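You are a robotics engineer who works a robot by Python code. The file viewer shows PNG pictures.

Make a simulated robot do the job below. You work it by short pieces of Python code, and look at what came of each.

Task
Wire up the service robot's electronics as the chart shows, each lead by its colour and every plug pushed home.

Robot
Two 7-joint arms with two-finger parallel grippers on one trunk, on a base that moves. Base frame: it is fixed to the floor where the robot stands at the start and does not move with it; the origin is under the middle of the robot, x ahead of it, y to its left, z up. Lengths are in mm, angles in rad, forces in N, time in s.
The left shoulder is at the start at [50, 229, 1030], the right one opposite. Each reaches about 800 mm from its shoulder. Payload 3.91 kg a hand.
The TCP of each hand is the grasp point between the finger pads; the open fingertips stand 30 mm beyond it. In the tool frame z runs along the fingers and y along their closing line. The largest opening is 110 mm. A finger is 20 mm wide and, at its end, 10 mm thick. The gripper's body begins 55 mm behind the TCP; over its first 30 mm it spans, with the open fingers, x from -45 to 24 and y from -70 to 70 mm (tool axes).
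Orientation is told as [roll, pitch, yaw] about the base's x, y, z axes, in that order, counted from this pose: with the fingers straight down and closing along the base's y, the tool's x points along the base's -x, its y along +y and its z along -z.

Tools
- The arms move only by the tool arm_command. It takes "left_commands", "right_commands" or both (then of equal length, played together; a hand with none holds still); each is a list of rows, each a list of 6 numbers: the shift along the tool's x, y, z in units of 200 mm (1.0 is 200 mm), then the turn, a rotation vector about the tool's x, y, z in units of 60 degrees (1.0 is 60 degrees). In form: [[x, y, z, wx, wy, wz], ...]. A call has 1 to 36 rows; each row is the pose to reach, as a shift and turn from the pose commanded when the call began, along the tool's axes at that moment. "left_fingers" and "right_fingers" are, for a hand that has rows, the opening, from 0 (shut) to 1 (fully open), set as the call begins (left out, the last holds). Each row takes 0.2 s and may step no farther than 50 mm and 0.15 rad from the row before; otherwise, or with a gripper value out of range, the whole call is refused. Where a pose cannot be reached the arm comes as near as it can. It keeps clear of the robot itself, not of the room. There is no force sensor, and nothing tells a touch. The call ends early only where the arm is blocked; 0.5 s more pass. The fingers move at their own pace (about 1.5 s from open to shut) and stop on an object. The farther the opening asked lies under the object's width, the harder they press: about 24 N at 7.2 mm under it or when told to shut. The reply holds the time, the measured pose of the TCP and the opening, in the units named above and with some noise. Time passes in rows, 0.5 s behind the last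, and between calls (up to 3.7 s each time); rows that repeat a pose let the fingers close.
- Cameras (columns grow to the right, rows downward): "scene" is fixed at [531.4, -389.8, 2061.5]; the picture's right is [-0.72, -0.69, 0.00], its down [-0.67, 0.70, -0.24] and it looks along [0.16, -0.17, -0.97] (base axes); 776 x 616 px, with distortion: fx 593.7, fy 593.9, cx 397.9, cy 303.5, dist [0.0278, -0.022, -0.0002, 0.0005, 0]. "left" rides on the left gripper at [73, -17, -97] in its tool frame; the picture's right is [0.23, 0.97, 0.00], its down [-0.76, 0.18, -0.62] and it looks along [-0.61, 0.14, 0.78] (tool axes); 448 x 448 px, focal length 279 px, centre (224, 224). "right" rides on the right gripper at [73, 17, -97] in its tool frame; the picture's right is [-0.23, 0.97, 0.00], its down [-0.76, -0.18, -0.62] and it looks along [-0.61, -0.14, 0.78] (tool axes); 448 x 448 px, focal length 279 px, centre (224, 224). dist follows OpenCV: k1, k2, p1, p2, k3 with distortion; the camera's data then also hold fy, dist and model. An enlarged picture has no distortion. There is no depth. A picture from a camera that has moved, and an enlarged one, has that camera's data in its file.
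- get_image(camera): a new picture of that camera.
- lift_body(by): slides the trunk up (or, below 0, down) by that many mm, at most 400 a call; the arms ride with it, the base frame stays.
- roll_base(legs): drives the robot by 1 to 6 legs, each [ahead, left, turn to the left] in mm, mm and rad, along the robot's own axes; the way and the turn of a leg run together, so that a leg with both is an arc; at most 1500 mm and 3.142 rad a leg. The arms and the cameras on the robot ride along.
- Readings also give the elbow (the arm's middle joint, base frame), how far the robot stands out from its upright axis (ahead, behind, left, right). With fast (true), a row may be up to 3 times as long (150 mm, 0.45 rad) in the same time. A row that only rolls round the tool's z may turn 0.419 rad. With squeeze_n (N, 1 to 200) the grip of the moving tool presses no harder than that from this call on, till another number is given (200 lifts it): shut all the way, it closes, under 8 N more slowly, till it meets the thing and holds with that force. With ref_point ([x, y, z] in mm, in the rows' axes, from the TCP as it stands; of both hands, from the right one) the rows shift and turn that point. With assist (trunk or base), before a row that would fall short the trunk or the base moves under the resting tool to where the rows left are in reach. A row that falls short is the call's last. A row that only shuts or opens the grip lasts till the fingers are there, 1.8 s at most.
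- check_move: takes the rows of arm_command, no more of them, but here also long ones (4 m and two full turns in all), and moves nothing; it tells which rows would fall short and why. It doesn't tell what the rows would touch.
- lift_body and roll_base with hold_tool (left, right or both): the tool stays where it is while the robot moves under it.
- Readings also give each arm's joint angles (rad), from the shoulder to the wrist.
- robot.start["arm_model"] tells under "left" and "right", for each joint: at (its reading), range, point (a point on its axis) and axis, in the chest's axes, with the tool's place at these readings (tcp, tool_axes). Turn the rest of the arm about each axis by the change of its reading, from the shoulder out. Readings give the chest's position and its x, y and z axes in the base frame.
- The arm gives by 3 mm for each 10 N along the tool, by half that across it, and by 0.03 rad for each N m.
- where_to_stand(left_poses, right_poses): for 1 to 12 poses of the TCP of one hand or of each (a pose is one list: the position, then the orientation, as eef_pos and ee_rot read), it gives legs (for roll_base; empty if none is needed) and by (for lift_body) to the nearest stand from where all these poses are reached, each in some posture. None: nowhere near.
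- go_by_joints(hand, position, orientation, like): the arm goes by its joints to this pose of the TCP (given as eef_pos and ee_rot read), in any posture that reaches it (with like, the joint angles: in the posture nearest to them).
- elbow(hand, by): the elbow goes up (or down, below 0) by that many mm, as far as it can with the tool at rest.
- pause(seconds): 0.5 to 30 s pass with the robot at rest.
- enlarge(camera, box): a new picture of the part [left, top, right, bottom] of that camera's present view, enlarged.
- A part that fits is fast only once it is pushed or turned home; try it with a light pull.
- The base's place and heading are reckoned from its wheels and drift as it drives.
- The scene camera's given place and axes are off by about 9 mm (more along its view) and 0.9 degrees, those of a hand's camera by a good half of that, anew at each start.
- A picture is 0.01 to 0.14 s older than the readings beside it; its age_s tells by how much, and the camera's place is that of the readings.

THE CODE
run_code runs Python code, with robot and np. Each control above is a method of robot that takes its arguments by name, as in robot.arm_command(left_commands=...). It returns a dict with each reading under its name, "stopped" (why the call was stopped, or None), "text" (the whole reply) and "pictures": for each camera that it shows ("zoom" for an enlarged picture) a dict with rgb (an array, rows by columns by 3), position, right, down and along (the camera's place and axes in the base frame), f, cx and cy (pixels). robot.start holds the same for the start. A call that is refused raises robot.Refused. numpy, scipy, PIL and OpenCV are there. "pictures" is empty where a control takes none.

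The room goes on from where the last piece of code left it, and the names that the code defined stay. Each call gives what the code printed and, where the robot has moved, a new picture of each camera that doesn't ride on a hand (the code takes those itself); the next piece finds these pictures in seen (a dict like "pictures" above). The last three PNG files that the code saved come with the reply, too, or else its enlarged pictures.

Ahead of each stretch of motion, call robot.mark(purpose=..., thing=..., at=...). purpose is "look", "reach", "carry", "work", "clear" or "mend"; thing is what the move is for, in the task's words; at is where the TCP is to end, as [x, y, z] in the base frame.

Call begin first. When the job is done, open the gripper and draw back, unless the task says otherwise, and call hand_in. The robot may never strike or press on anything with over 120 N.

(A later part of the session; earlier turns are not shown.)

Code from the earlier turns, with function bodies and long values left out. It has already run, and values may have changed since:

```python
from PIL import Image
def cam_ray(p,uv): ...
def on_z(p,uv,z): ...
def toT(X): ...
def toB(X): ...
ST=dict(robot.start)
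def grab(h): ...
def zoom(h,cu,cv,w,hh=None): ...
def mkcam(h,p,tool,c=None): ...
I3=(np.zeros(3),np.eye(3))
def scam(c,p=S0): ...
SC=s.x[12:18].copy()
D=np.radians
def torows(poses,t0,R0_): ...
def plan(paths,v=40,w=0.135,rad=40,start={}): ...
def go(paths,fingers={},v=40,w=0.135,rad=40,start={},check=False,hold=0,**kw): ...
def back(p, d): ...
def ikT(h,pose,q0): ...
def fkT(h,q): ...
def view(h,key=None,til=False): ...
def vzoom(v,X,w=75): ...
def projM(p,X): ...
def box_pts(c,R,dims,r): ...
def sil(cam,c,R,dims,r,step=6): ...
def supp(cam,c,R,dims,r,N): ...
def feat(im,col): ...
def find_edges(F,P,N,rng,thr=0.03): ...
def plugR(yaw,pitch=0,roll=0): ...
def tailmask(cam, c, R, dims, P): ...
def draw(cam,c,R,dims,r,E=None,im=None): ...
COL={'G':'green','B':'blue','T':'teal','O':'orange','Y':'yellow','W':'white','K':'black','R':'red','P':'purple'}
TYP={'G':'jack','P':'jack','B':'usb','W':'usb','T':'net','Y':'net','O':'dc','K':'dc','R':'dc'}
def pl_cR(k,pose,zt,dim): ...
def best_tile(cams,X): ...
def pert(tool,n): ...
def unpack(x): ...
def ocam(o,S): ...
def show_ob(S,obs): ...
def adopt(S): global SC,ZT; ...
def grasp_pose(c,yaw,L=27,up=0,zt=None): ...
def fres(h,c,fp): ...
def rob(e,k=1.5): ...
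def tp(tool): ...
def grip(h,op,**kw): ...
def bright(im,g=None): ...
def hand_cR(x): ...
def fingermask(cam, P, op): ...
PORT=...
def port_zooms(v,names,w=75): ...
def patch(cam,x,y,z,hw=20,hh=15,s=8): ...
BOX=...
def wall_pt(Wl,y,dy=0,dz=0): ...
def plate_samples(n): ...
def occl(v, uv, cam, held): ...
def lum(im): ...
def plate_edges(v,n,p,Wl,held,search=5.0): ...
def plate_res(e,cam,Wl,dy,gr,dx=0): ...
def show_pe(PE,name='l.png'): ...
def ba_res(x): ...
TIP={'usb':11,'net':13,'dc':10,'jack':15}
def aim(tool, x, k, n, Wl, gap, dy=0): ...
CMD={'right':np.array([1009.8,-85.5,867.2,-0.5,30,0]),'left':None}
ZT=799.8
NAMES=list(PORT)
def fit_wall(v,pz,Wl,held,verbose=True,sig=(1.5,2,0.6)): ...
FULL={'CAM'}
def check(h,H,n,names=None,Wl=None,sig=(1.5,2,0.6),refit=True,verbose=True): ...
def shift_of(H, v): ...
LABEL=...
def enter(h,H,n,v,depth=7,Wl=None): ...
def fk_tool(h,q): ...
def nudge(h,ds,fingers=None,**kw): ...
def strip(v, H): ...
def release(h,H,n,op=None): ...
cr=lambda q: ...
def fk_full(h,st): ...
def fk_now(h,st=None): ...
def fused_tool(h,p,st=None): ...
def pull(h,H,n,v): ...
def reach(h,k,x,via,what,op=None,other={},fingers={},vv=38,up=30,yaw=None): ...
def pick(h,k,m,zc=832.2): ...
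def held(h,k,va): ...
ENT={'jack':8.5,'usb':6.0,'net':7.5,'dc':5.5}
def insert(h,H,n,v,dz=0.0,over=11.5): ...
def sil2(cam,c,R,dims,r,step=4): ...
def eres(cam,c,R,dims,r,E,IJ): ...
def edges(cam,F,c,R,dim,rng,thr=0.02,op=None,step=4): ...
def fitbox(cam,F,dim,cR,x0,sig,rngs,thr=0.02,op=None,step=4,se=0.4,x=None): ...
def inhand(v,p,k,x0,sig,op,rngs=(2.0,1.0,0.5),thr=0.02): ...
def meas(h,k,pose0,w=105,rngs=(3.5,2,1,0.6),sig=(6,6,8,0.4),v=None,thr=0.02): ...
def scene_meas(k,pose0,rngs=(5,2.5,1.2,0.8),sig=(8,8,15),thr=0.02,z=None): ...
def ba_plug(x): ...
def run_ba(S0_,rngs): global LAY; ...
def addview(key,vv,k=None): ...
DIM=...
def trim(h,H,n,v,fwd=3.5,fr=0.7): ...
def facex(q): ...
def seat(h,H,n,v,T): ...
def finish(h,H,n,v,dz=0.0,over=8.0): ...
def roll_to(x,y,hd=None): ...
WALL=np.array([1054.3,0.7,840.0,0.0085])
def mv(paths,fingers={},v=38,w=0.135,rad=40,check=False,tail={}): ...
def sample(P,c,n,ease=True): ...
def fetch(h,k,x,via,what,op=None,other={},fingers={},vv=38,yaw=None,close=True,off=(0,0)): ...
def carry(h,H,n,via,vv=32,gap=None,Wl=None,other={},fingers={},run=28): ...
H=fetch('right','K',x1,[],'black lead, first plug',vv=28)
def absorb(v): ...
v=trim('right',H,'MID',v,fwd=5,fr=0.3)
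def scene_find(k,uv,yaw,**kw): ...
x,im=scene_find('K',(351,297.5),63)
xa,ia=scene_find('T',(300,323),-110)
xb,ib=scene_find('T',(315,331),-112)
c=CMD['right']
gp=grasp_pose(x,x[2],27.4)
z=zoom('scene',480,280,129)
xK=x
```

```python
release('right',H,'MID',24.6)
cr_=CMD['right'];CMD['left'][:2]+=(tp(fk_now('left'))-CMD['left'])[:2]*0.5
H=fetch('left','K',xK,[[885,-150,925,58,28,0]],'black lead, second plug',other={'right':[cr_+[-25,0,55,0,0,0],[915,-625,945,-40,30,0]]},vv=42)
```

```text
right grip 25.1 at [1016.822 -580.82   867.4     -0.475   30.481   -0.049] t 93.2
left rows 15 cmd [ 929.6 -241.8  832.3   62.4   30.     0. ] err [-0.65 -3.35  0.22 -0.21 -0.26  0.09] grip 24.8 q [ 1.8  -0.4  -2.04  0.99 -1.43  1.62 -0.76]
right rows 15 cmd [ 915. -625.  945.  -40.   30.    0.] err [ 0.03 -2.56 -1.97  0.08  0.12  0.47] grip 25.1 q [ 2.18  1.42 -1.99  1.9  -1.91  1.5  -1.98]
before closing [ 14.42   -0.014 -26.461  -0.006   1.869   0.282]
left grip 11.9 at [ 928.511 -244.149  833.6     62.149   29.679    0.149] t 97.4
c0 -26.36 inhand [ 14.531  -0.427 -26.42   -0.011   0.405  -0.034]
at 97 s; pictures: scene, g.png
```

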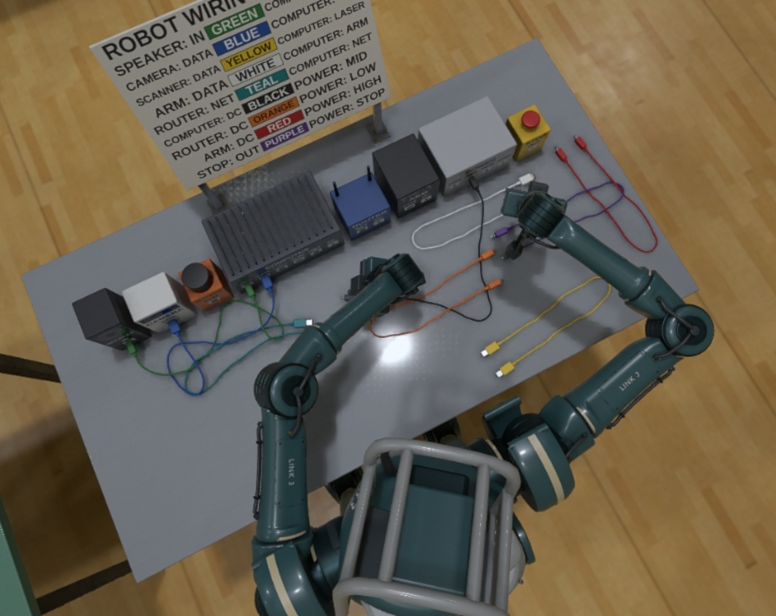

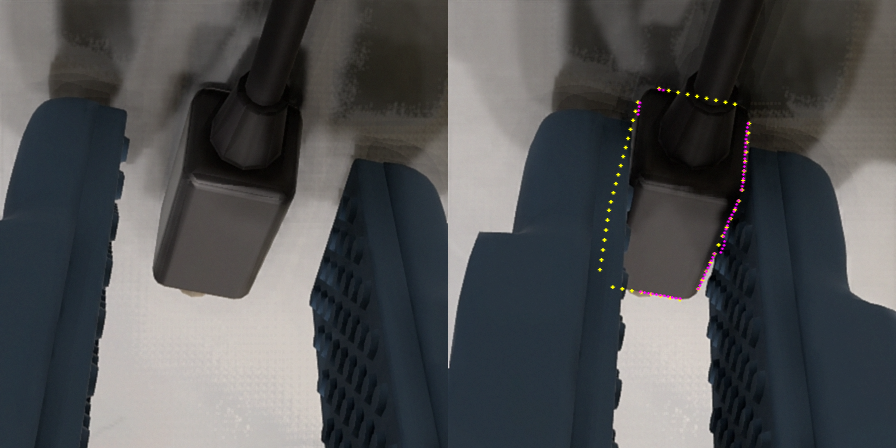

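```python
BOFF={'left':-0.05,'right':0.25}
def check(h,H,n,names=None,Wl=None,sig=(1.5,2,0.6),refit=True,verbose=True):
    k=H['k'];Wl=WALL if Wl is None else Wl
    if names is None: names=[q for q in NAMES if abs(PORT[q]-PORT[n])<175 and q not in FULL]
    v=view(h);t,R=v['tool'];v['z']=vzoom(v,t+R@[0,0,26],100);v['pz']=port_zooms(v,names,90)
    x0=H['x'].copy();x0[1]=BOFF[h];x0[3:]=0
    x,ic=inhand(v,v['z'],k,x0,np.array([1.0,0.05 if k[0] in 'KW' else 0.25,0.15,0.1,0.15,0.15]),ST[h+'_gripper_width'],rngs=(1.0,0.5))
    W2,by,est,pe=fit_wall(v,v['pz'],Wl,(x,DIM[TYP[k[0]]]),verbose,sig)
    tg=aim(None,x,k,n,W2,0,by[BOX[n]]);d=tg-est
    print('inhand',x[:3].round(2),'to go',d.round(2),'| face gap',round(d[0]+27*D(d[4]),2),'err',(est-CMD[h])[:3].round(2))
    v.update(x=x,ic=ic,W=W2,by=by,est=est,d=d,pe=pe);return v
H['x'][1]=-0.05;H['x'][3:]=0;CMD['left'][1]-=2.0
c=CMD['left']
v=carry('left',H,'DC',[c+[3,0,42,-12,0,0]])
```

```text
left rows 15 cmd [1007.4 -246.5  866.4   -0.4   30.     0. ] err [-1.16 -2.44  1.3   0.07 -0.13 -0.36] grip 11.9 q [ 1.86 -0.12 -1.96  1.24 -1.68  1.15 -1.72]
wall [1053.125   -1.158  839.043    0.005] by {3: -0.0, 4: 0.12} [('LASER', 108, 0.8), ('ARM', 100, 0.6), ('NET', 41, 0.3), ('RNET', 108, 0.4), ('RDC', 88, 0.3)]
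inhand [ 14.41  -0.06 -26.48] to go [17.58  0.01 -2.41 -0.02  0.08  0.23] | face gap 17.62 err [-1.33 -2.    1.52]
at 101 s; pictures: scene, l.png
```

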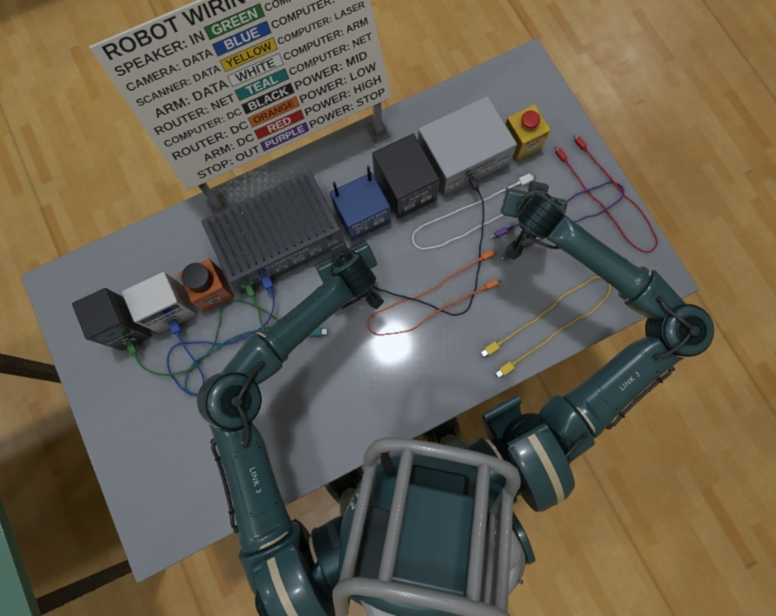

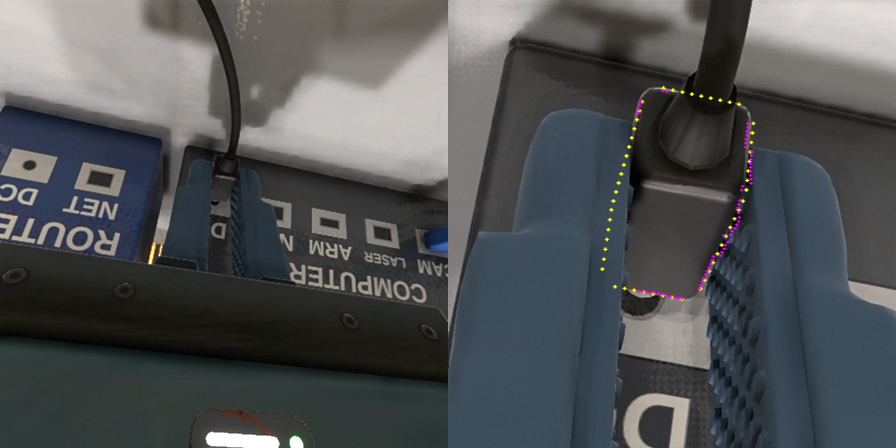

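```python
w,ok=finish('left',H,'DC',v,dz=0.6)
z=zoom('scene',480,275,129);Image.fromarray(bright(z['rgb'])).save('x1.png')
```

```text
left cmd [1019.4 -246.4  864.6   -0.4   30.     0. ] fk err [-3.36 -1.77  1.94  0.14 -0.26 -0.24] grip 11.9 
resistance at entry [-2.208  0.673  0.637  0.073 -0.137  0.122]
wall [1053.918   -0.75   839.719    0.005] by {3: 0.0, 4: 0.08} [('LASER', 108, 0.6), ('ARM', 100, 0.5), ('NET', 62, 0.4), ('RNET', 108, 0.4), ('RDC', 71, 0.4)]
inhand [ 14.79  -0.05 -26.38] to go [ 8.03 -0.14 -0.78 -0.02  0.27  0.13] | face gap 8.16 err [-3.42 -1.47  2.27]
seated False
at 102 s; pictures: scene, l.png, x1.png
```

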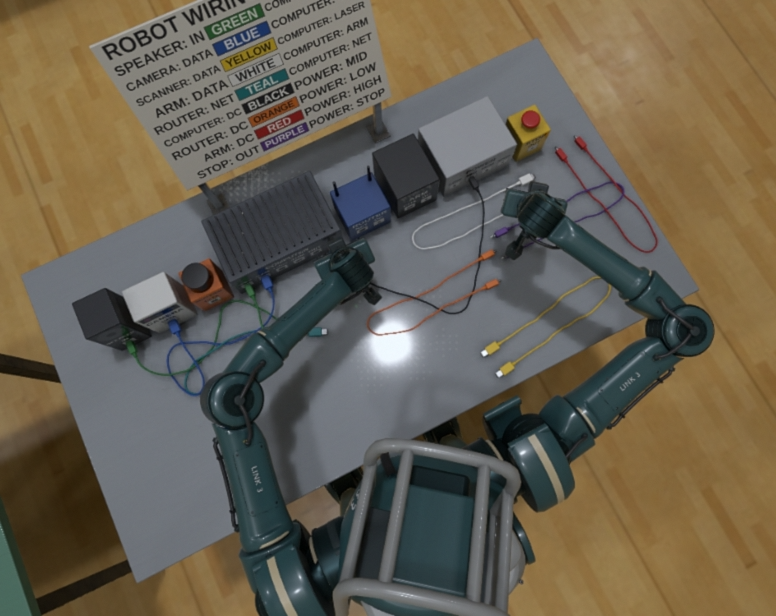

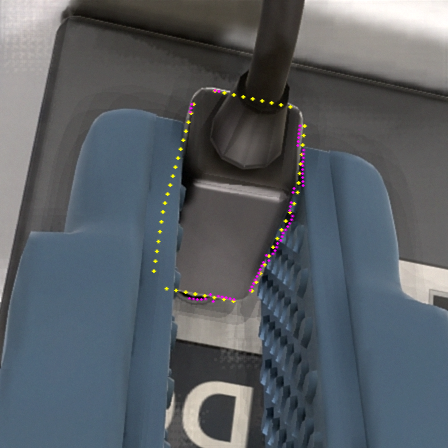

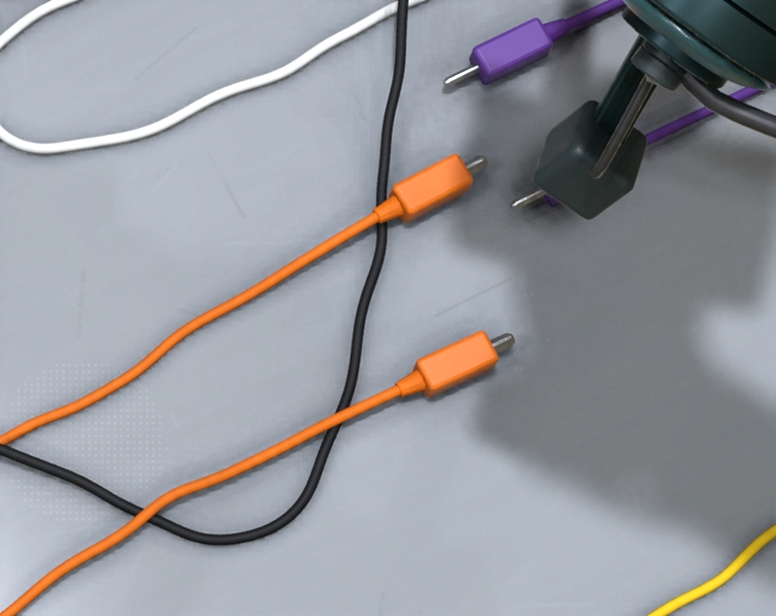

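```python
def finish2(h,H,n,v,T):
    w,ok=seat(h,H,n,v,T);print('seated',ok)
    if ok:
        w2=pull(h,H,n,w);Image.fromarray(np.hstack([w['ic'],w2['ic']])).save('l.png');ok=abs(facex(w2)-facex(w))<0.9;print('holds',ok)
    return w,ok
w,ok=finish2('left',H,'DC',w,13.3)
```

```text
left cmd [1032.7 -246.4  864.6   -0.4   30.     0. ] fk err [-10.1    0.02   1.85   0.05  -1.02   0.  ] grip 11.9 
inhand [ 14.53  -0.05 -26.44] to go [ 0.89 -0.14 -1.1  -0.    1.06 -0.05] | face gap 1.38 err [-10.    -0.09   1.93]
left cmd [1035.2 -246.4  864.6   -0.4   30.     0. ] fk err [-12.33   0.16   2.88   0.1   -1.42  -0.01] grip 11.9 
inhand [ 14.53  -0.05 -26.43] to go [ 0.81 -0.05 -1.37  0.01  1.41 -0.11] | face gap 1.48 err [-12.43   0.12   2.91]
   strip (5.6, 9.3) (5.6, 9.2) advance -0.1
left cmd [1037.7 -246.4  864.6   -0.4   30.     0. ] fk err [-14.34  -1.17   3.37   0.14  -1.67   0.14] grip 11.9 
inhand [ 14.58  -0.05 -26.4 ] to go [ 0.54  0.1  -1.4  -0.02  1.72 -0.2 ] | face gap 1.35 err [-14.37  -0.7    3.37]
   strip (5.6, 9.2) (5.7, 9.3) advance 0.42
seated False
at 104 s; pictures: scene, l.png
```

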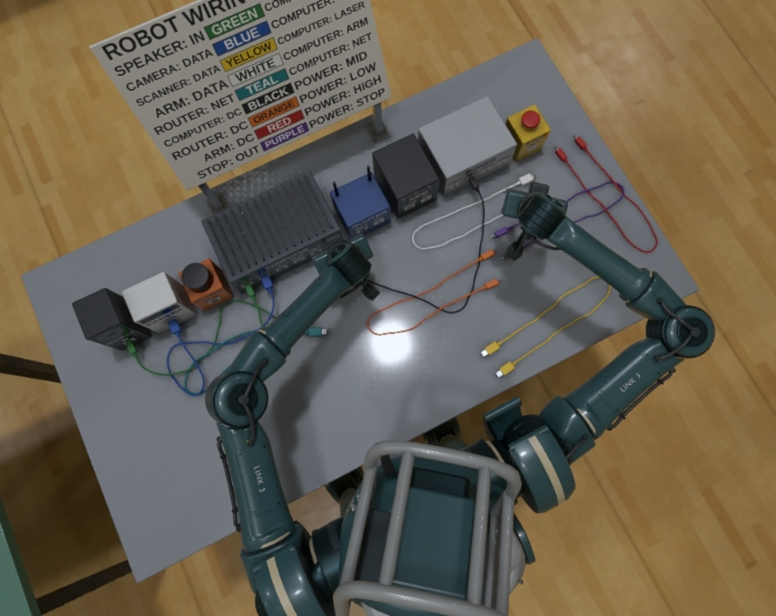

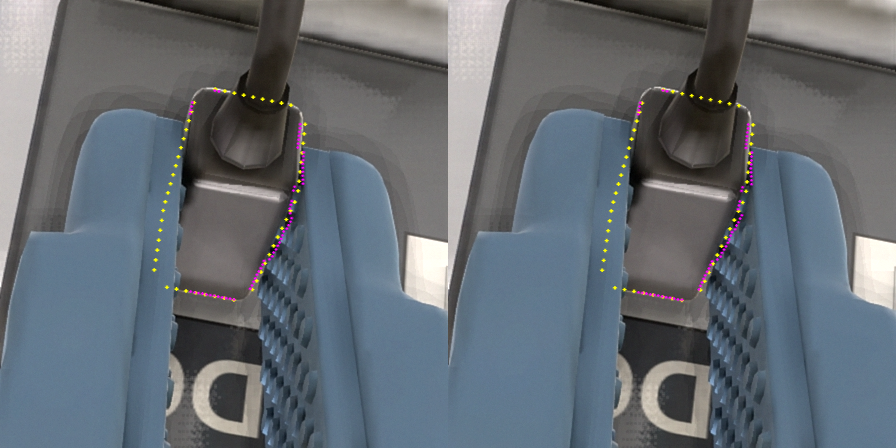

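```python
def seat(h,H,n,v,T):
    nudge(h,[[T*f,0,0] for f in(0.22,0.46,0.7,0.88,1)])
    w0=check(h,H,n,Wl=v['W'],sig=(1,1,0.6),verbose=False);s0=strip(w0,H)
    for i in range(2):
        nudge(h,[[2.5,0,0]])
        w=check(h,H,n,Wl=v['W'],sig=(1,1,0.6),verbose=False);s1=strip(w,H);e=w['est']-CMD[h];gap=w['d'][0]+27*D(w['d'][4])
        adv=facex(w)-facex(w0);print('   strip',s0,s1,'advance',round(adv,2));Image.fromarray(np.hstack([w0['ic'],w['ic']])).save('l.png')
        if adv<1.1 and gap<2.2 and (s1[1]-s1[0]<3.9 or gap<1.0): return w,True
        if e[0]<-12.5: break
        w0,s0=w,s1
    return w,False
def pull(h,H,n,v):
    e=(v['est']-CMD[h]);back=e[0]+27*D(e[4])-2.0;dz=np.clip(e[2]-0.8,-2,2)*0.6
    robot.mark(purpose='work',thing=f"light pull on the {COL[H['k'][0]]} plug",at=list(map(float,toB(CMD[h][:3]+[back,0,0]))))
    nudge(h,[[back*0.55,0,dz*0.5],[back,0,dz]])
    w=check(h,H,n,Wl=v['W'],sig=(1,1,0.5),verbose=False)
    print('strip',strip(v,H),'->',strip(w,H),'face x',round(facex(v),2),'->',round(facex(w),2));return w
w2=pull('left',H,'DC',w)
x1,i1=scene_find('O',(486.5,256.5),-81);x2,i2=scene_find('O',(491.5,284),-85)
Image.fromarray(np.hstack([i1,i2])).save('x1.png');Image.fromarray(w2['ic']).save('l.png')
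```

```text
left cmd [1020.6 -246.4  865.8   -0.4   30.     0. ] fk err [ 2.77  0.17  2.04 -0.07  0.15 -0.51] grip 11.9 
inhand [ 14.59  -0.05 -26.4 ] to go [ 1.62 -0.49 -0.38  0.25 -0.09  0.46] | face gap 1.58 err [2.4  0.39 1.94]
strip (5.7, 9.3) -> (5.75, 9.65) face x 1022.57 -> 1023.02
O scene [ 885.636 -537.974  -88.53 ]
O scene [ 824.084 -514.232  -92.732]
at 104 s; pictures: scene, x1.png, l.png
```

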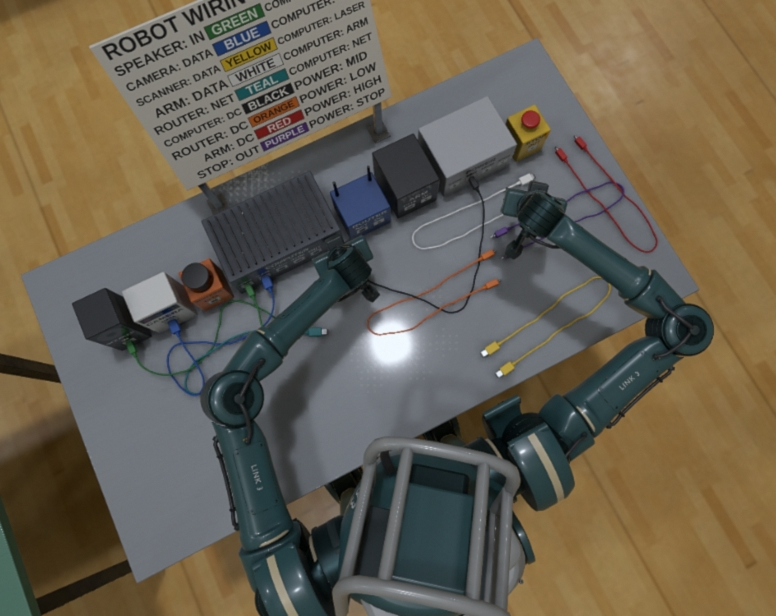

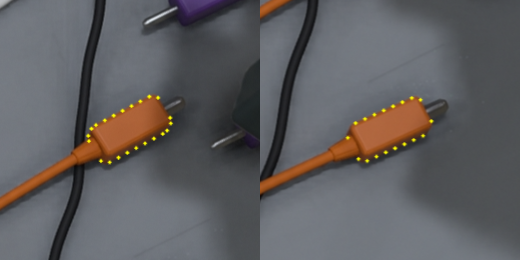

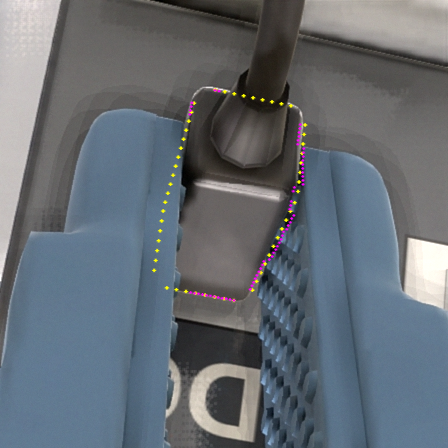

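```python
release('left',H,'DC',22)
cl=CMD['left'];CMD['right'][:2]+=[0,-0.5]
m=reach('right','O',x1,[],'orange lead, first plug',op=21,other={'left':[cl+[-25,0,55,0,0,0],[900,-20,980,25,25,0],[800,130,1000,45,20,0]]},vv=42)
z=zoom('scene',400,255,129);Image.fromarray(bright(z['rgb'])).save('x1.png')
```

```text
left grip 22.3 at [1019.652 -245.59   866.7     -0.53    29.68    -0.448] t 105.0
right rows 14 cmd [ 885.3 -524.4  862.   -88.5   30.     0. ] err [-0.03  0.85  0.02  0.06 -0.08  0.49] grip 21.0 q [ 1.95  1.04 -2.04  1.95 -1.8   1.75 -0.73]
left rows 14 cmd [ 800.  130. 1000.   45.   20.    0.] err [ 0.95  0.49  0.82 -0.38 -0.48 -0.19] grip 22.3 q [ 2.48  1.1  -2.    2.27 -1.34  1.73 -1.31]
O pose [ 885.796 -537.309  -88.182   -0.063] tool err [ 0.175  0.905 -0.275]
at 108 s; pictures: scene, l.png, x1.png
```

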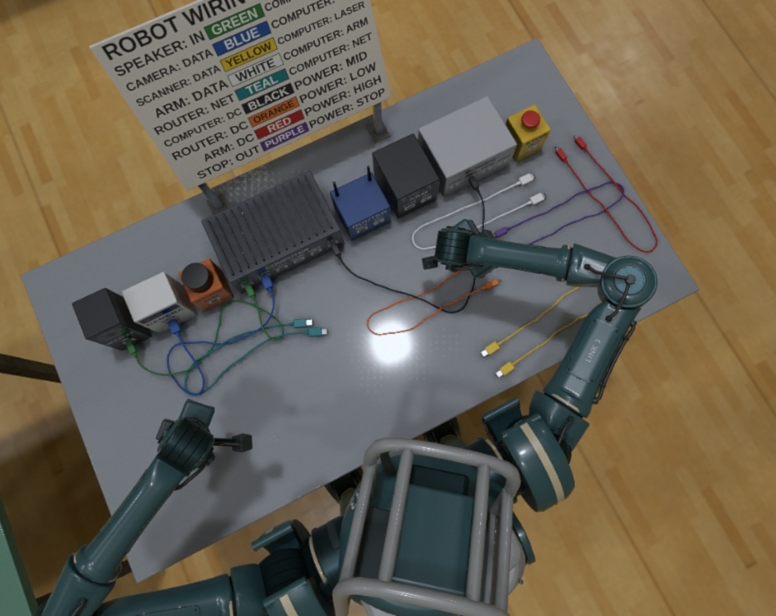

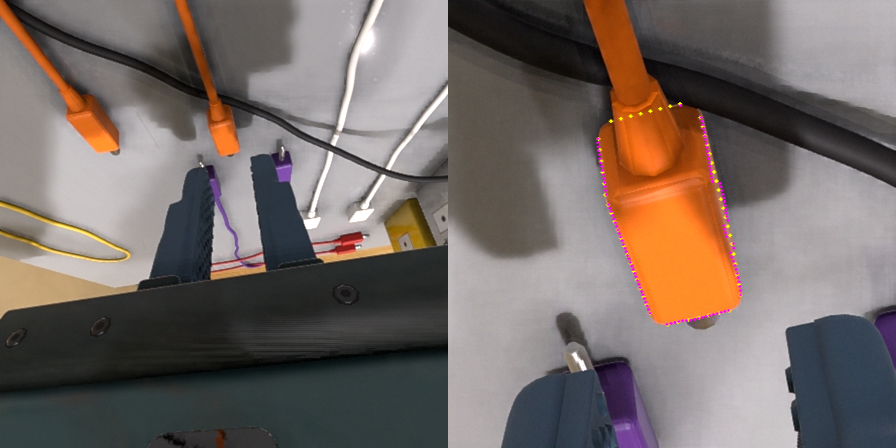

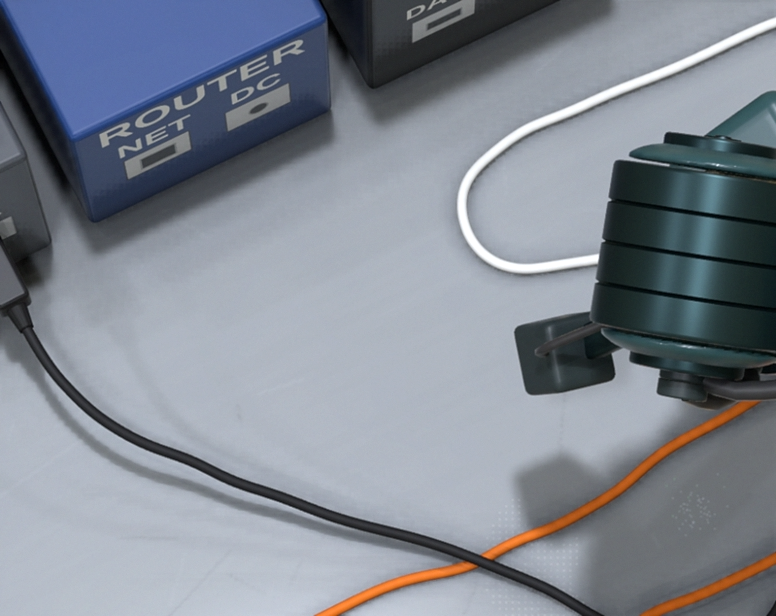

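```python
cam=mkcam('right',m['z'],m['tool']);Rp=plugR(m['x'][2]);c=toB([m['x'][0],m['x'][1],800])
for uv in[(255,92),(317,113),(382,146),(440,172)]:
    print([ (Rp.T@(on_z(cam,uv,800+hh)-c)+[13.8,0,0]).round(1) for hh in(2,5,8)])
```

```text
[array([-1.8,  7.4,  2. ]), array([-4.8,  7.5,  5. ]), array([-7.8,  7.7,  8. ])]
[array([ 3.8, 14. ,  2. ]), array([ 0.7, 14. ,  5. ]), array([-2.5, 14. ,  8. ])]
[array([11.9, 21.3,  2. ]), array([ 8.6, 21. ,  5. ]), array([ 5.2, 20.8,  8. ])]
[array([19.1, 28.3,  2. ]), array([15.6, 27.9,  5. ]), array([12. , 27.5,  8. ])]
at 108 s; pictures: none, as the robot has not moved
```

```python
h='right';x=m['x'];gp=grasp_pose(x,x[2],27.4);d=gp-m['est'];d[2]=832.4-CMD[h][2];d[4:]=0
u=np.r_[np.cos(D(x[2])),np.sin(D(x[2])),0,0,0,0];l=np.r_[-u[1],u[0],0,0,0,0];zz=np.r_[0,0,1.,0,0,0]
nudge(h,[d*0.5+3*u-1*l+zz*6,d+6.5*u-2*l+zz*10,d+6*u-2*l+zz*2.5,d+3.5*u-2*l+zz*0.3,d+1.0*u-1.8*l])
va=view(h);t,R=va['tool'];va['z']=vzoom(va,t+R@[0,0,26],100)
xa,ia=inhand(va,va['z'],'O',[12.8,1.8,ZT+6.25-tp(va['tool'])[2],0,0,0],np.array([4,4,0.15,0.1,5,0.3]),21,rngs=(3,1.5,0.6));print(xa)
Image.fromarray(ia).save('g.png')
```

```text
right cmd [ 883.4 -525.7  832.4  -88.3   30.     0. ] fk err [-0.37 -0.77 -0.3  -0.15 -0.01  0.52] grip 21.0 
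[ 12.483   1.957 -25.837   0.002   0.823  -0.042]
at 110 s; pictures: scene, g.png
```

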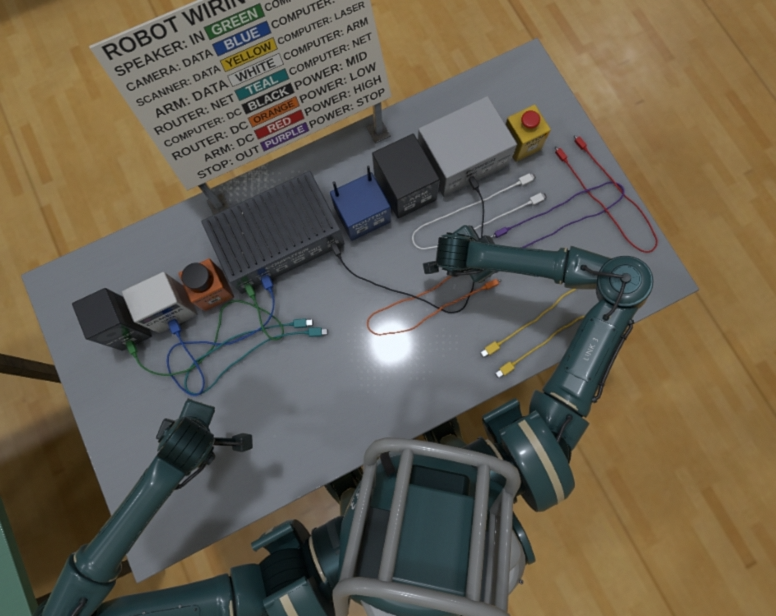

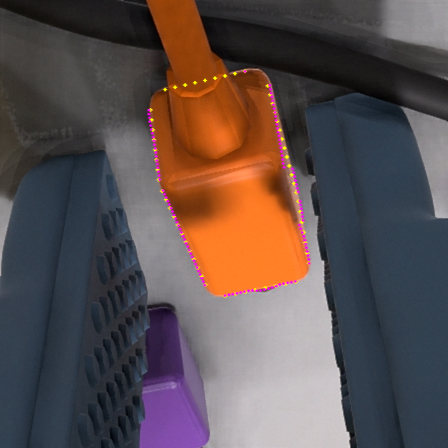

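```python
grip(h,0);H=held(h,'O',va)
if H['ok']:
    c=CMD[h]
    v=carry(h,H,'RDC',[c+[4,8,50,6,0,0],[935,-400,888,-28,30,0]])
```

```text
right grip 12.2 at [ 882.055 -526.774  831.9    -88.396   29.909    0.397] t 110.2
c0 -26.11 inhand [ 12.82   -0.171 -26.053   0.013   0.053   0.011]
right rows 19 cmd [1008.4 -356.4  866.    -0.4   30.     0. ] err [-0.35 -0.38 -1.07  0.09 -0.    0.03] grip 12.2 q [ 1.88  0.79 -1.97  1.82 -1.89  1.09 -1.99]
wall [1054.158    0.31   839.477    0.008] by {4: 0.15, 5: -0.12} [('RNET', 100, 0.4), ('RDC', 16, 0.6), ('ADATA', 100, 0.8), ('ADC', 88, 0.6)]
inhand [ 12.67  -0.09 -25.95] to go [16.67 -0.02  0.32 -0.24 -0.05 -0.04] | face gap 16.65 err [-0.35 -0.36 -0.95]
at 114 s; pictures: scene, g.png, l.png
```

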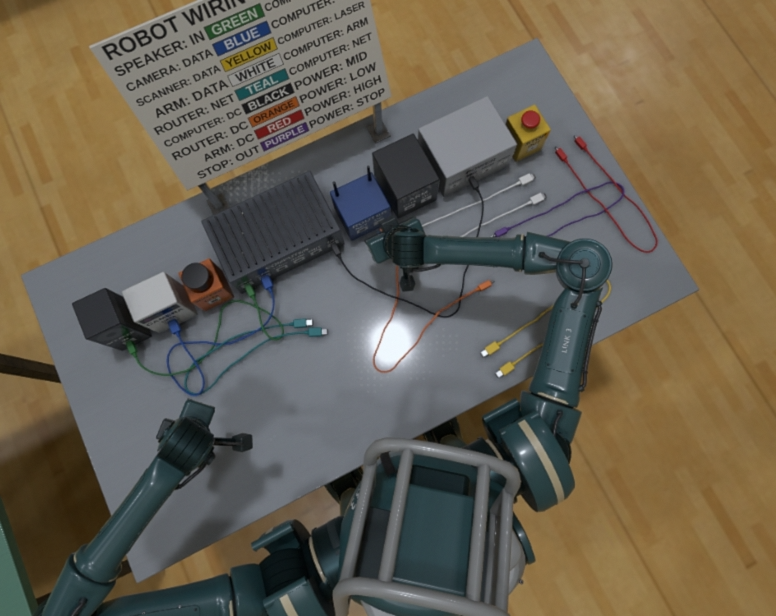

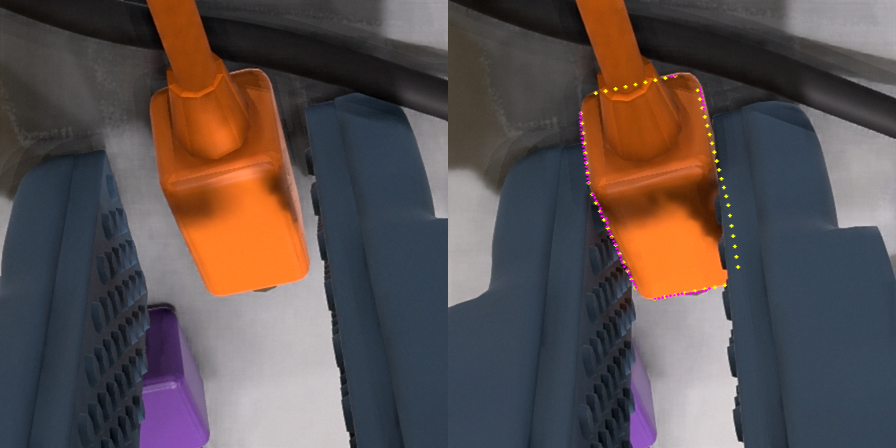

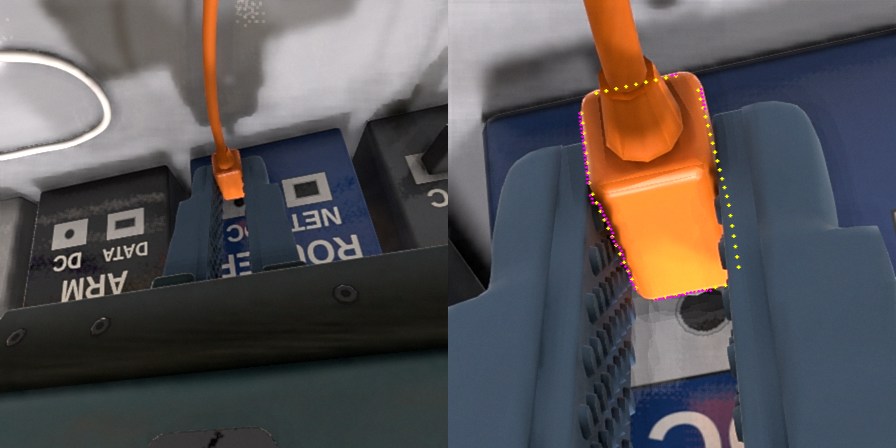

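```python
ENT['dc']=4.5
def insert(h,H,n,v,dz=0.0,over=8.0):
    k=H['k'];ty=TYP[k[0]];d=v['d'].copy();d[2]+=dz;c0=CMD[h].copy();e0=tp(fk_now(h))-c0
    robot.mark(purpose='work',thing=f"push the {COL[k[0]]} plug home in {LABEL[n]}",at=list(map(float,toB(c0[:3]+d[:3]))))
    free=max(1.0,d[0]-TIP[ty]);ang=np.r_[np.clip(d[3],-1,1)*0.7,0,0];L=d[0]-ENT[ty]
    xs=[free*0.25,free*0.6]+list(np.linspace(free*0.6,L,max(2,int(np.ceil((L-free*0.6)/4)))+1)[1:])
    nudge(h,[np.r_[x,d[1]*f,d[2]*f,ang*f] for x,f in zip(xs,[0.7]+[1]*20)])
    e=tp(fk_now(h))-CMD[h]-e0
    if e[0]<-2.2 or e[4]<-0.42:
        print('drag at entry',e.round(2));w=check(h,H,n,Wl=v['W'],verbose=False);Image.fromarray(w['ic']).save('l.png')
        if abs(w['d'][1])>0.9 or abs(w['d'][2]+0.3)>1.1 or w['d'][0]>TIP[ty]-1.5: return w,False
    return seat(h,H,n,v,ENT[ty]+over)
w,ok=finish(h,H,'RDC',v)
x2,i2=scene_find('O',(484,286),-85);Image.fromarray(i2).save('x1.png')
```

```text
right cmd [1020.5 -356.4  866.4   -0.5   30.     0. ] fk err [-1.22  0.23  0.19  0.26 -0.22  0.13] grip 12.2 
right cmd [1033.  -356.4  866.4   -0.5   30.     0. ] fk err [-5.08 -0.71 -0.64 -0.24 -0.75 -0.14] grip 12.2 
inhand [ 12.48  -0.03 -25.96] to go [-1.23 -0.28 -0.15  0.34  0.83  0.15] | face gap -0.84 err [-5.46 -0.29 -0.65]
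right cmd [1035.5 -356.4  866.4   -0.5   30.     0. ] fk err [-7.74 -0.67 -0.68 -0.16 -1.04 -0.27] grip 12.2 
inhand [ 12.31  -0.06 -25.96] to go [-1.16 -0.23 -0.29  0.31  1.08  0.23] | face gap -0.65 err [-7.95 -0.35 -0.48]
   strip (5.8, 8.95) (5.8, 8.85) advance -0.11
seated True
right cmd [1025.1 -356.4  865.6   -0.5   30.     0. ] fk err [ 0.98  0.12  0.66 -0.25  0.26 -0.03] grip 12.2 
inhand [ 12.48  -0.04 -25.95] to go [-0.48 -0.11  0.2   0.31 -0.2   0.05] | face gap -0.57 err [1.07 0.09 0.37]
strip (5.8, 8.85) -> (5.8, 9.1) face x 1027.07 -> 1026.23
holds True
O scene [ 828.042 -499.998  -89.949]
at 118 s; pictures: scene, l.png, x1.png
```

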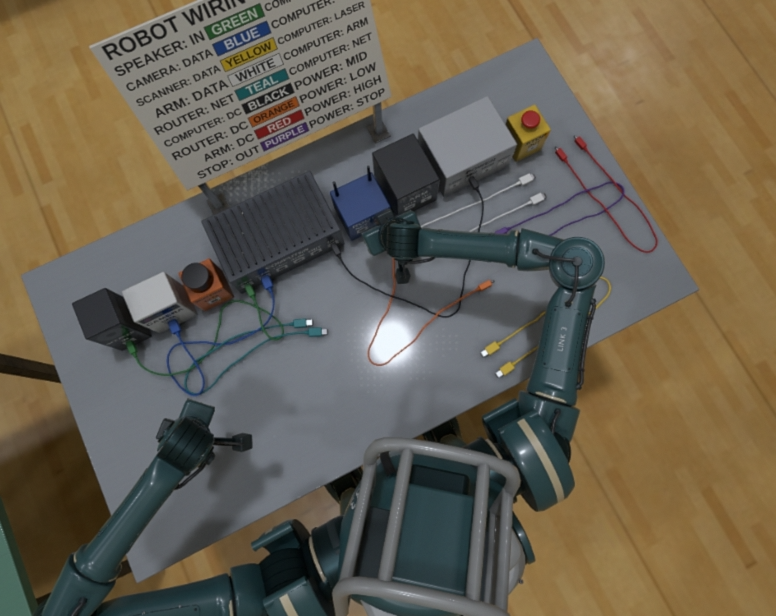

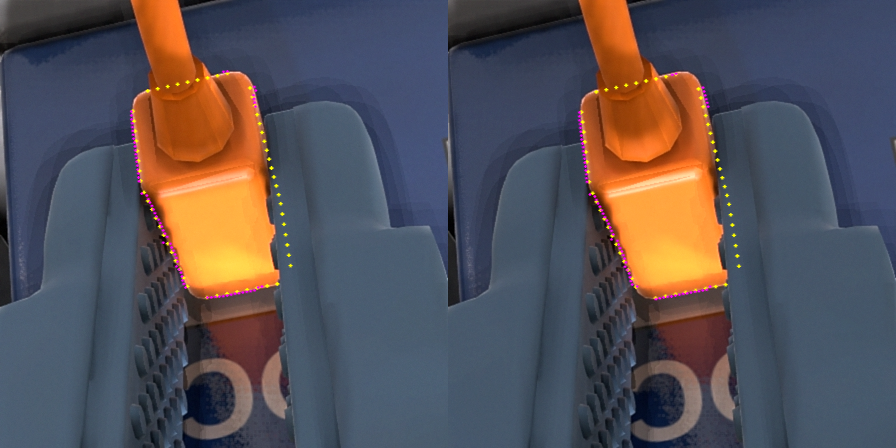

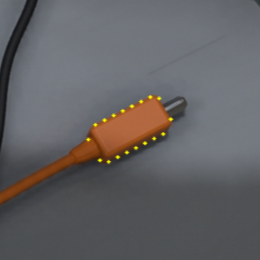

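```python
release(h,H,'RDC',24.6);c=CMD[h]
H=fetch(h,'O',x2,[c+[-25,0,50,0,0,0]],'orange lead, second plug',vv=38)
if H and H['ok']:
    c=CMD[h]
    v=carry(h,H,'LOW',[c+[6,0,52,8,0,0],[925,-530,890,-25,30,0]])
```

```text
right grip 24.9 at [1025.617 -356.281  866.2     -0.646   30.252    0.049] t 118.7
right rows 18 cmd [ 828.  -486.4  832.3  -89.9   30.     0. ] err [-0.67  0.83 -0.67  0.01  0.02  0.29] grip 24.9 q [ 1.92  1.03 -2.09  2.17 -1.79  1.76 -0.46]
before closing [ 13.709  -0.221 -25.605   0.007   0.392   0.07 ]
right grip 11.9 at [ 827.478 -485.229  832.9    -89.914   29.909    0.447] t 123.4
c0 -26.01 inhand [ 14.373  -0.105 -25.952   0.014   0.313  -0.029]
right rows 19 cmd [1005.6 -541.3  865.9   -0.4   30.     0. ] err [-0.72 -0.64 -0.56 -0.08  0.28  0.08] grip 11.9 q [ 1.96  1.18 -2.08  1.71 -1.74  0.96 -2.53]
wall [1054.969    0.11   840.114    0.007] by {5: 0.03, 6: -0.02} [('ADATA', 77, 0.6), ('ADC', 88, 0.4), ('LOW', 15, 0.3), ('HIGH', 88, 0.5), ('STOP', 88, 0.8)]
inhand [ 14.22  -0.06 -25.87] to go [18.25 -0.05  0.76  0.05 -0.28 -0.09] | face gap 18.12 err [-0.68 -0.6  -0.72]
at 127 s; pictures: scene, g.png, l.png
```

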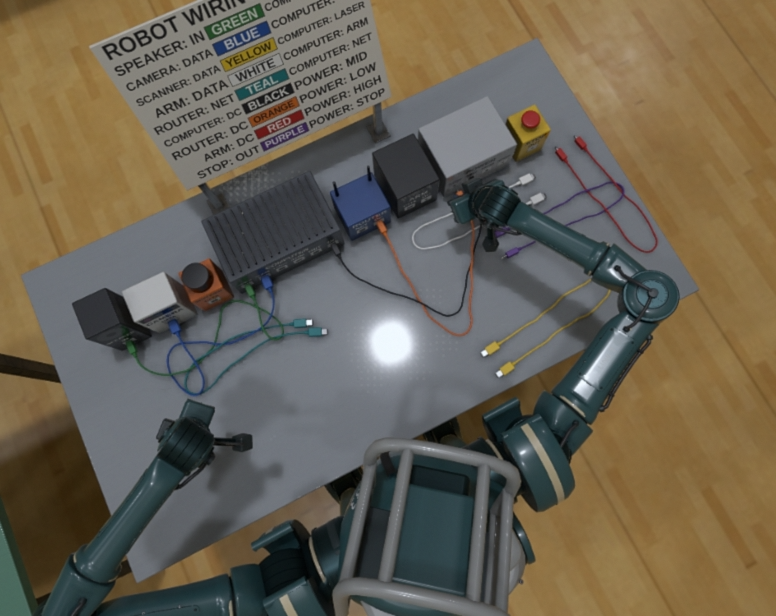

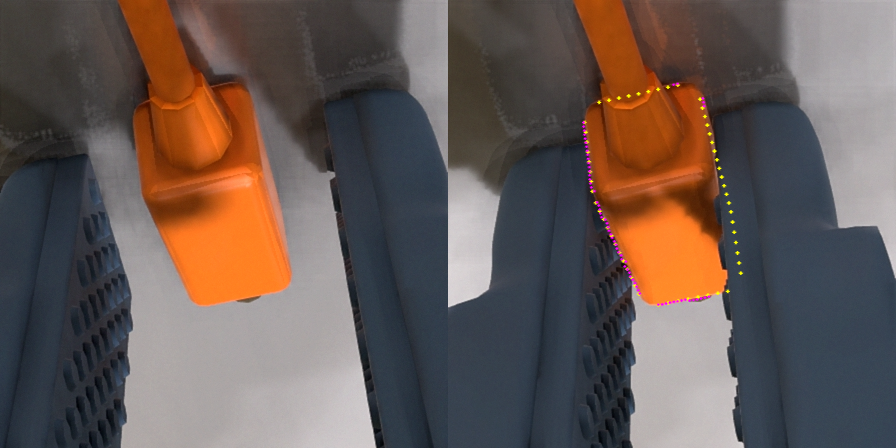

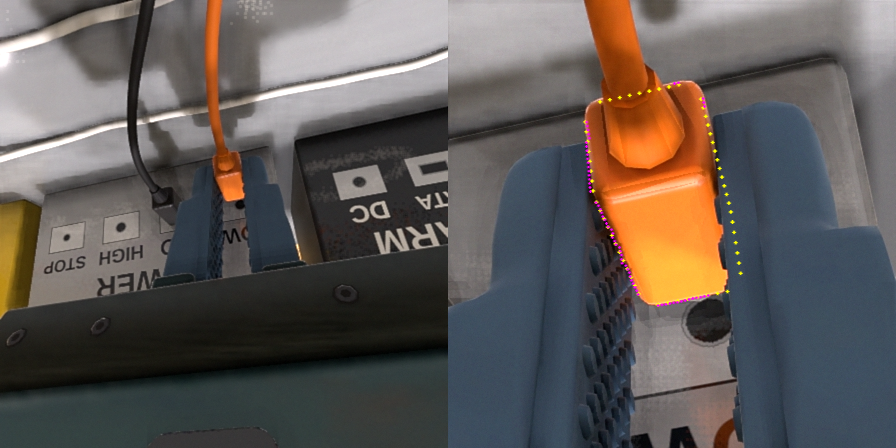

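```python
w,ok=finish(h,H,'LOW',v,dz=-0.15)
xa,ia=scene_find('T',(300,323),-112);xb,ib=scene_find('T',(315,331),-114)
ims=[ia,ib]
for k,n in(('K','DC'),('O','RDC'),('B','CAM'),('G','AUDIO'),('B','CAMERA'),('G','SPK')):
    y=PORT[n]+WALL[1];xx,ii=scene_meas(k,[WALL[0]+WALL[3]*y-13.8,y,0],rngs=(2,1,0.7),z=840);print('  ',n,'face gap',round(WALL[0]+WALL[3]*y-13.75-xx[0],2));ims.append(ii)
Image.fromarray(bright(np.vstack([np.hstack(ims[:4]),np.hstack(ims[4:])]))).save('x1.png')
```

```text
right cmd [1019.4 -541.3  866.6   -0.3   30.     0. ] fk err [-2.67 -0.68 -0.13 -0.14 -0.22 -0.08] grip 11.9 
drag at entry [-1.95 -0.04  0.43 -0.06 -0.5  -0.16]
inhand [ 14.39  -0.06 -25.86] to go [ 6.6  -0.48 -0.53  0.12  0.2  -0.  ] | face gap 6.7 err [-2.85 -0.5  -0.15]
right cmd [1031.9 -541.3  866.6   -0.3   30.     0. ] fk err [-7.92  0.28  0.31 -0.2  -0.76  0.05] grip 11.9 
inhand [ 14.1   -0.04 -25.89] to go [-0.15 -0.25 -0.77  0.11  0.78 -0.08] | face gap 0.22 err [-8.02  0.18  0.24]
right cmd [1034.4 -541.3  866.6   -0.3   30.     0. ] fk err [-11.27  -1.17  -0.33  -0.29  -1.26  -0.03] grip 11.9 
inhand [ 14.14  -0.05 -25.88] to go [-0.46 -0.22 -0.94  0.17  1.21 -0.01] | face gap 0.11 err [-11.15  -0.94  -0.28]
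   strip (5.75, 8.7) (5.75, 8.7) advance -0.84
seated True
right cmd [1020.6 -541.3  865.9   -0.3   30.     0. ] fk err [ 1.72 -0.64  0.3  -0.33  0.32  0.01] grip 11.8 
inhand [ 14.15  -0.05 -25.88] to go [ 0.44 -0.36 -0.22  0.13 -0.32  0.02] | face gap 0.29 err [ 1.78 -0.53  0.03]
strip (5.75, 8.7) -> (5.8, 8.85) face x 1022.63 -> 1022.56
holds True
T scene [ 935.769 -107.911 -112.542]
T scene [ 904.734 -129.017 -114.529]
K scene [1038.083 -247.133   -0.068]
   DC face gap 0.86
O scene [1037.795 -356.837   -0.51 ]
   RDC face gap 0.44
B scene [1038.828  -85.852   -3.093]
   CAM face gap 1.16
G scene [1039.416  -46.628   -0.167]
   AUDIO face gap 0.83
B scene [1040.233  122.805   -0.025]
   CAMERA face gap 1.12
G scene [1040.402  217.543    0.121]
   SPK face gap 1.57
at 131 s; pictures: scene, l.png, x1.png
```

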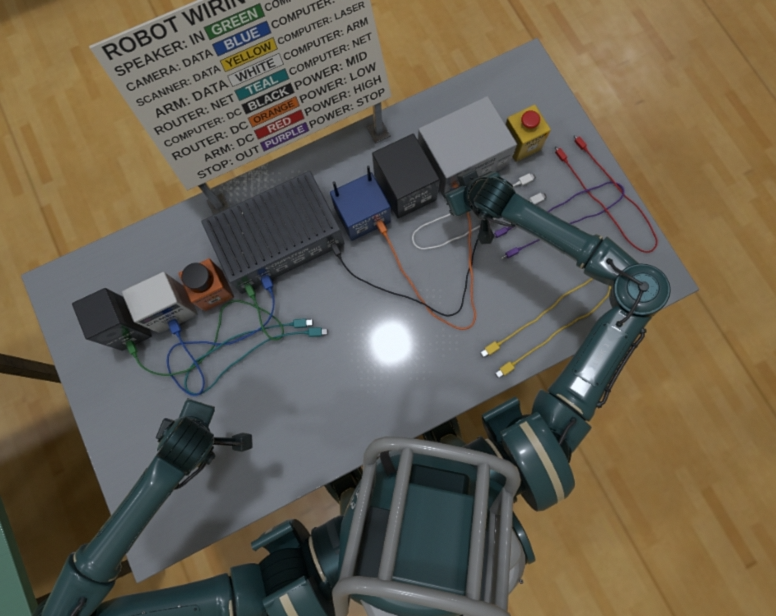

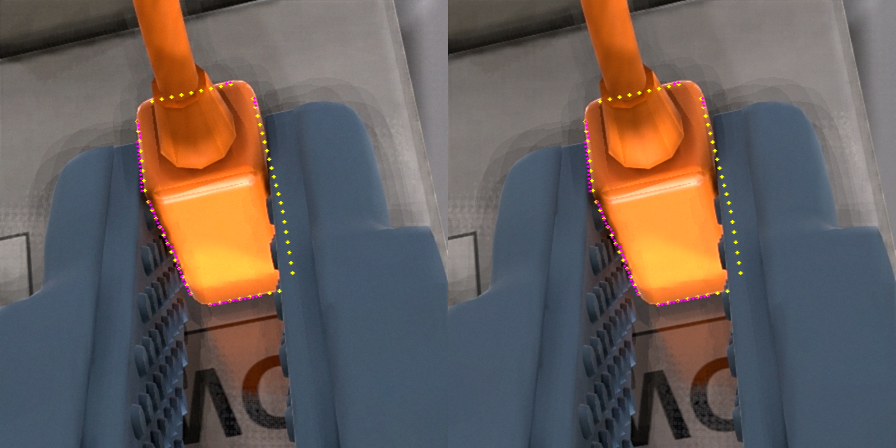

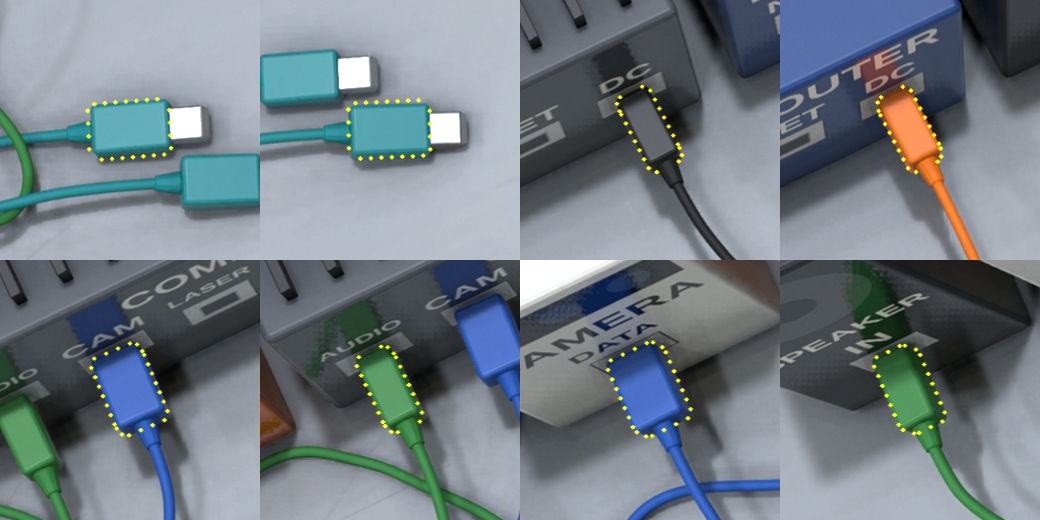

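```python
xw1,i1=scene_find('W',(526,180),-90);xw2,i2=scene_find('W',(535.5,200),-90)
Image.fromarray(bright(np.hstack([i1,i2]))).save('x1.png')
pl=grab('left');pr=grab('right');Image.fromarray(np.hstack([bright(pl['rgb'],2.5)[200:],bright(pr['rgb'],2.5)[200:]])).save('l.png')
for hh,p,uvs in(('right',pr,[(0,322),(20,308),(447,246)]),('left',pl,[(0,243),(438,307),(447,316)])):
    cam=mkcam(hh,p,I3)
    for uv in uvs:
        o,d=cam_ray(cam,uv);print(hh,uv,o+d*(24-o[0])/d[0])
```

```text
W scene [1000.939 -699.648  -91.663]
W scene [ 949.081 -698.405  -91.409]
right (0, 322) [ 24.    -53.267 -59.484]
right (20, 308) [ 24.    -49.979 -56.056]
right (447, 246) [ 24.     47.154 -56.642]
left (0, 243) [ 24.    -52.92  -57.153]
left (438, 307) [ 24.     54.011 -56.379]
left (447, 316) [ 24.     54.913 -58.968]
at 131 s; pictures: x1.png, l.png
```

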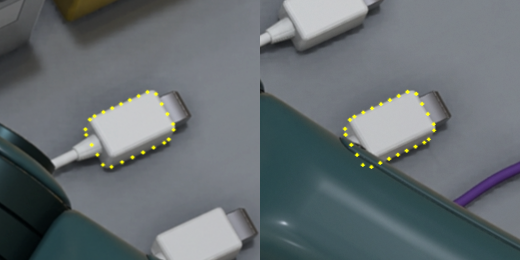

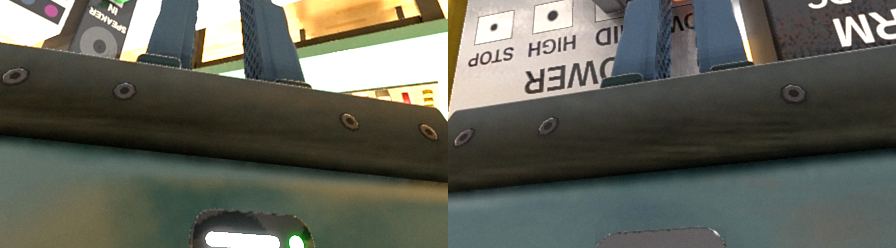

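```python
release(h,H,'LOW',23);c=CMD[h]
H=fetch(h,'W',xw2,[c+[-30,0,58,0,0,0],[955,-650,905,-65,30,0]],'white lead, first plug',op=29,vv=38)
```

```text
right grip 22.9 at [1019.723 -539.942  867.2     -0.647   30.539   -0.049] t 131.7
right rows 18 cmd [ 949.4 -684.8  832.3  -91.4   30.     0. ] err [-0.1   0.98 -1.35 -0.01 -0.08  0.18] grip 28.8 q [ 1.9   1.08 -2.17  1.41 -1.86  1.48 -1.18]
before closing [ 13.87   -0.05  -24.978   0.028  -0.527  -0.032]
right grip 16.8 at [ 950.181 -682.491  832.9    -91.517   30.081    0.248] t 136.3
c0 -25.57 inhand [ 14.193   0.133 -25.454   0.045  -0.015  -0.072]
at 136 s; pictures: scene, g.png
```

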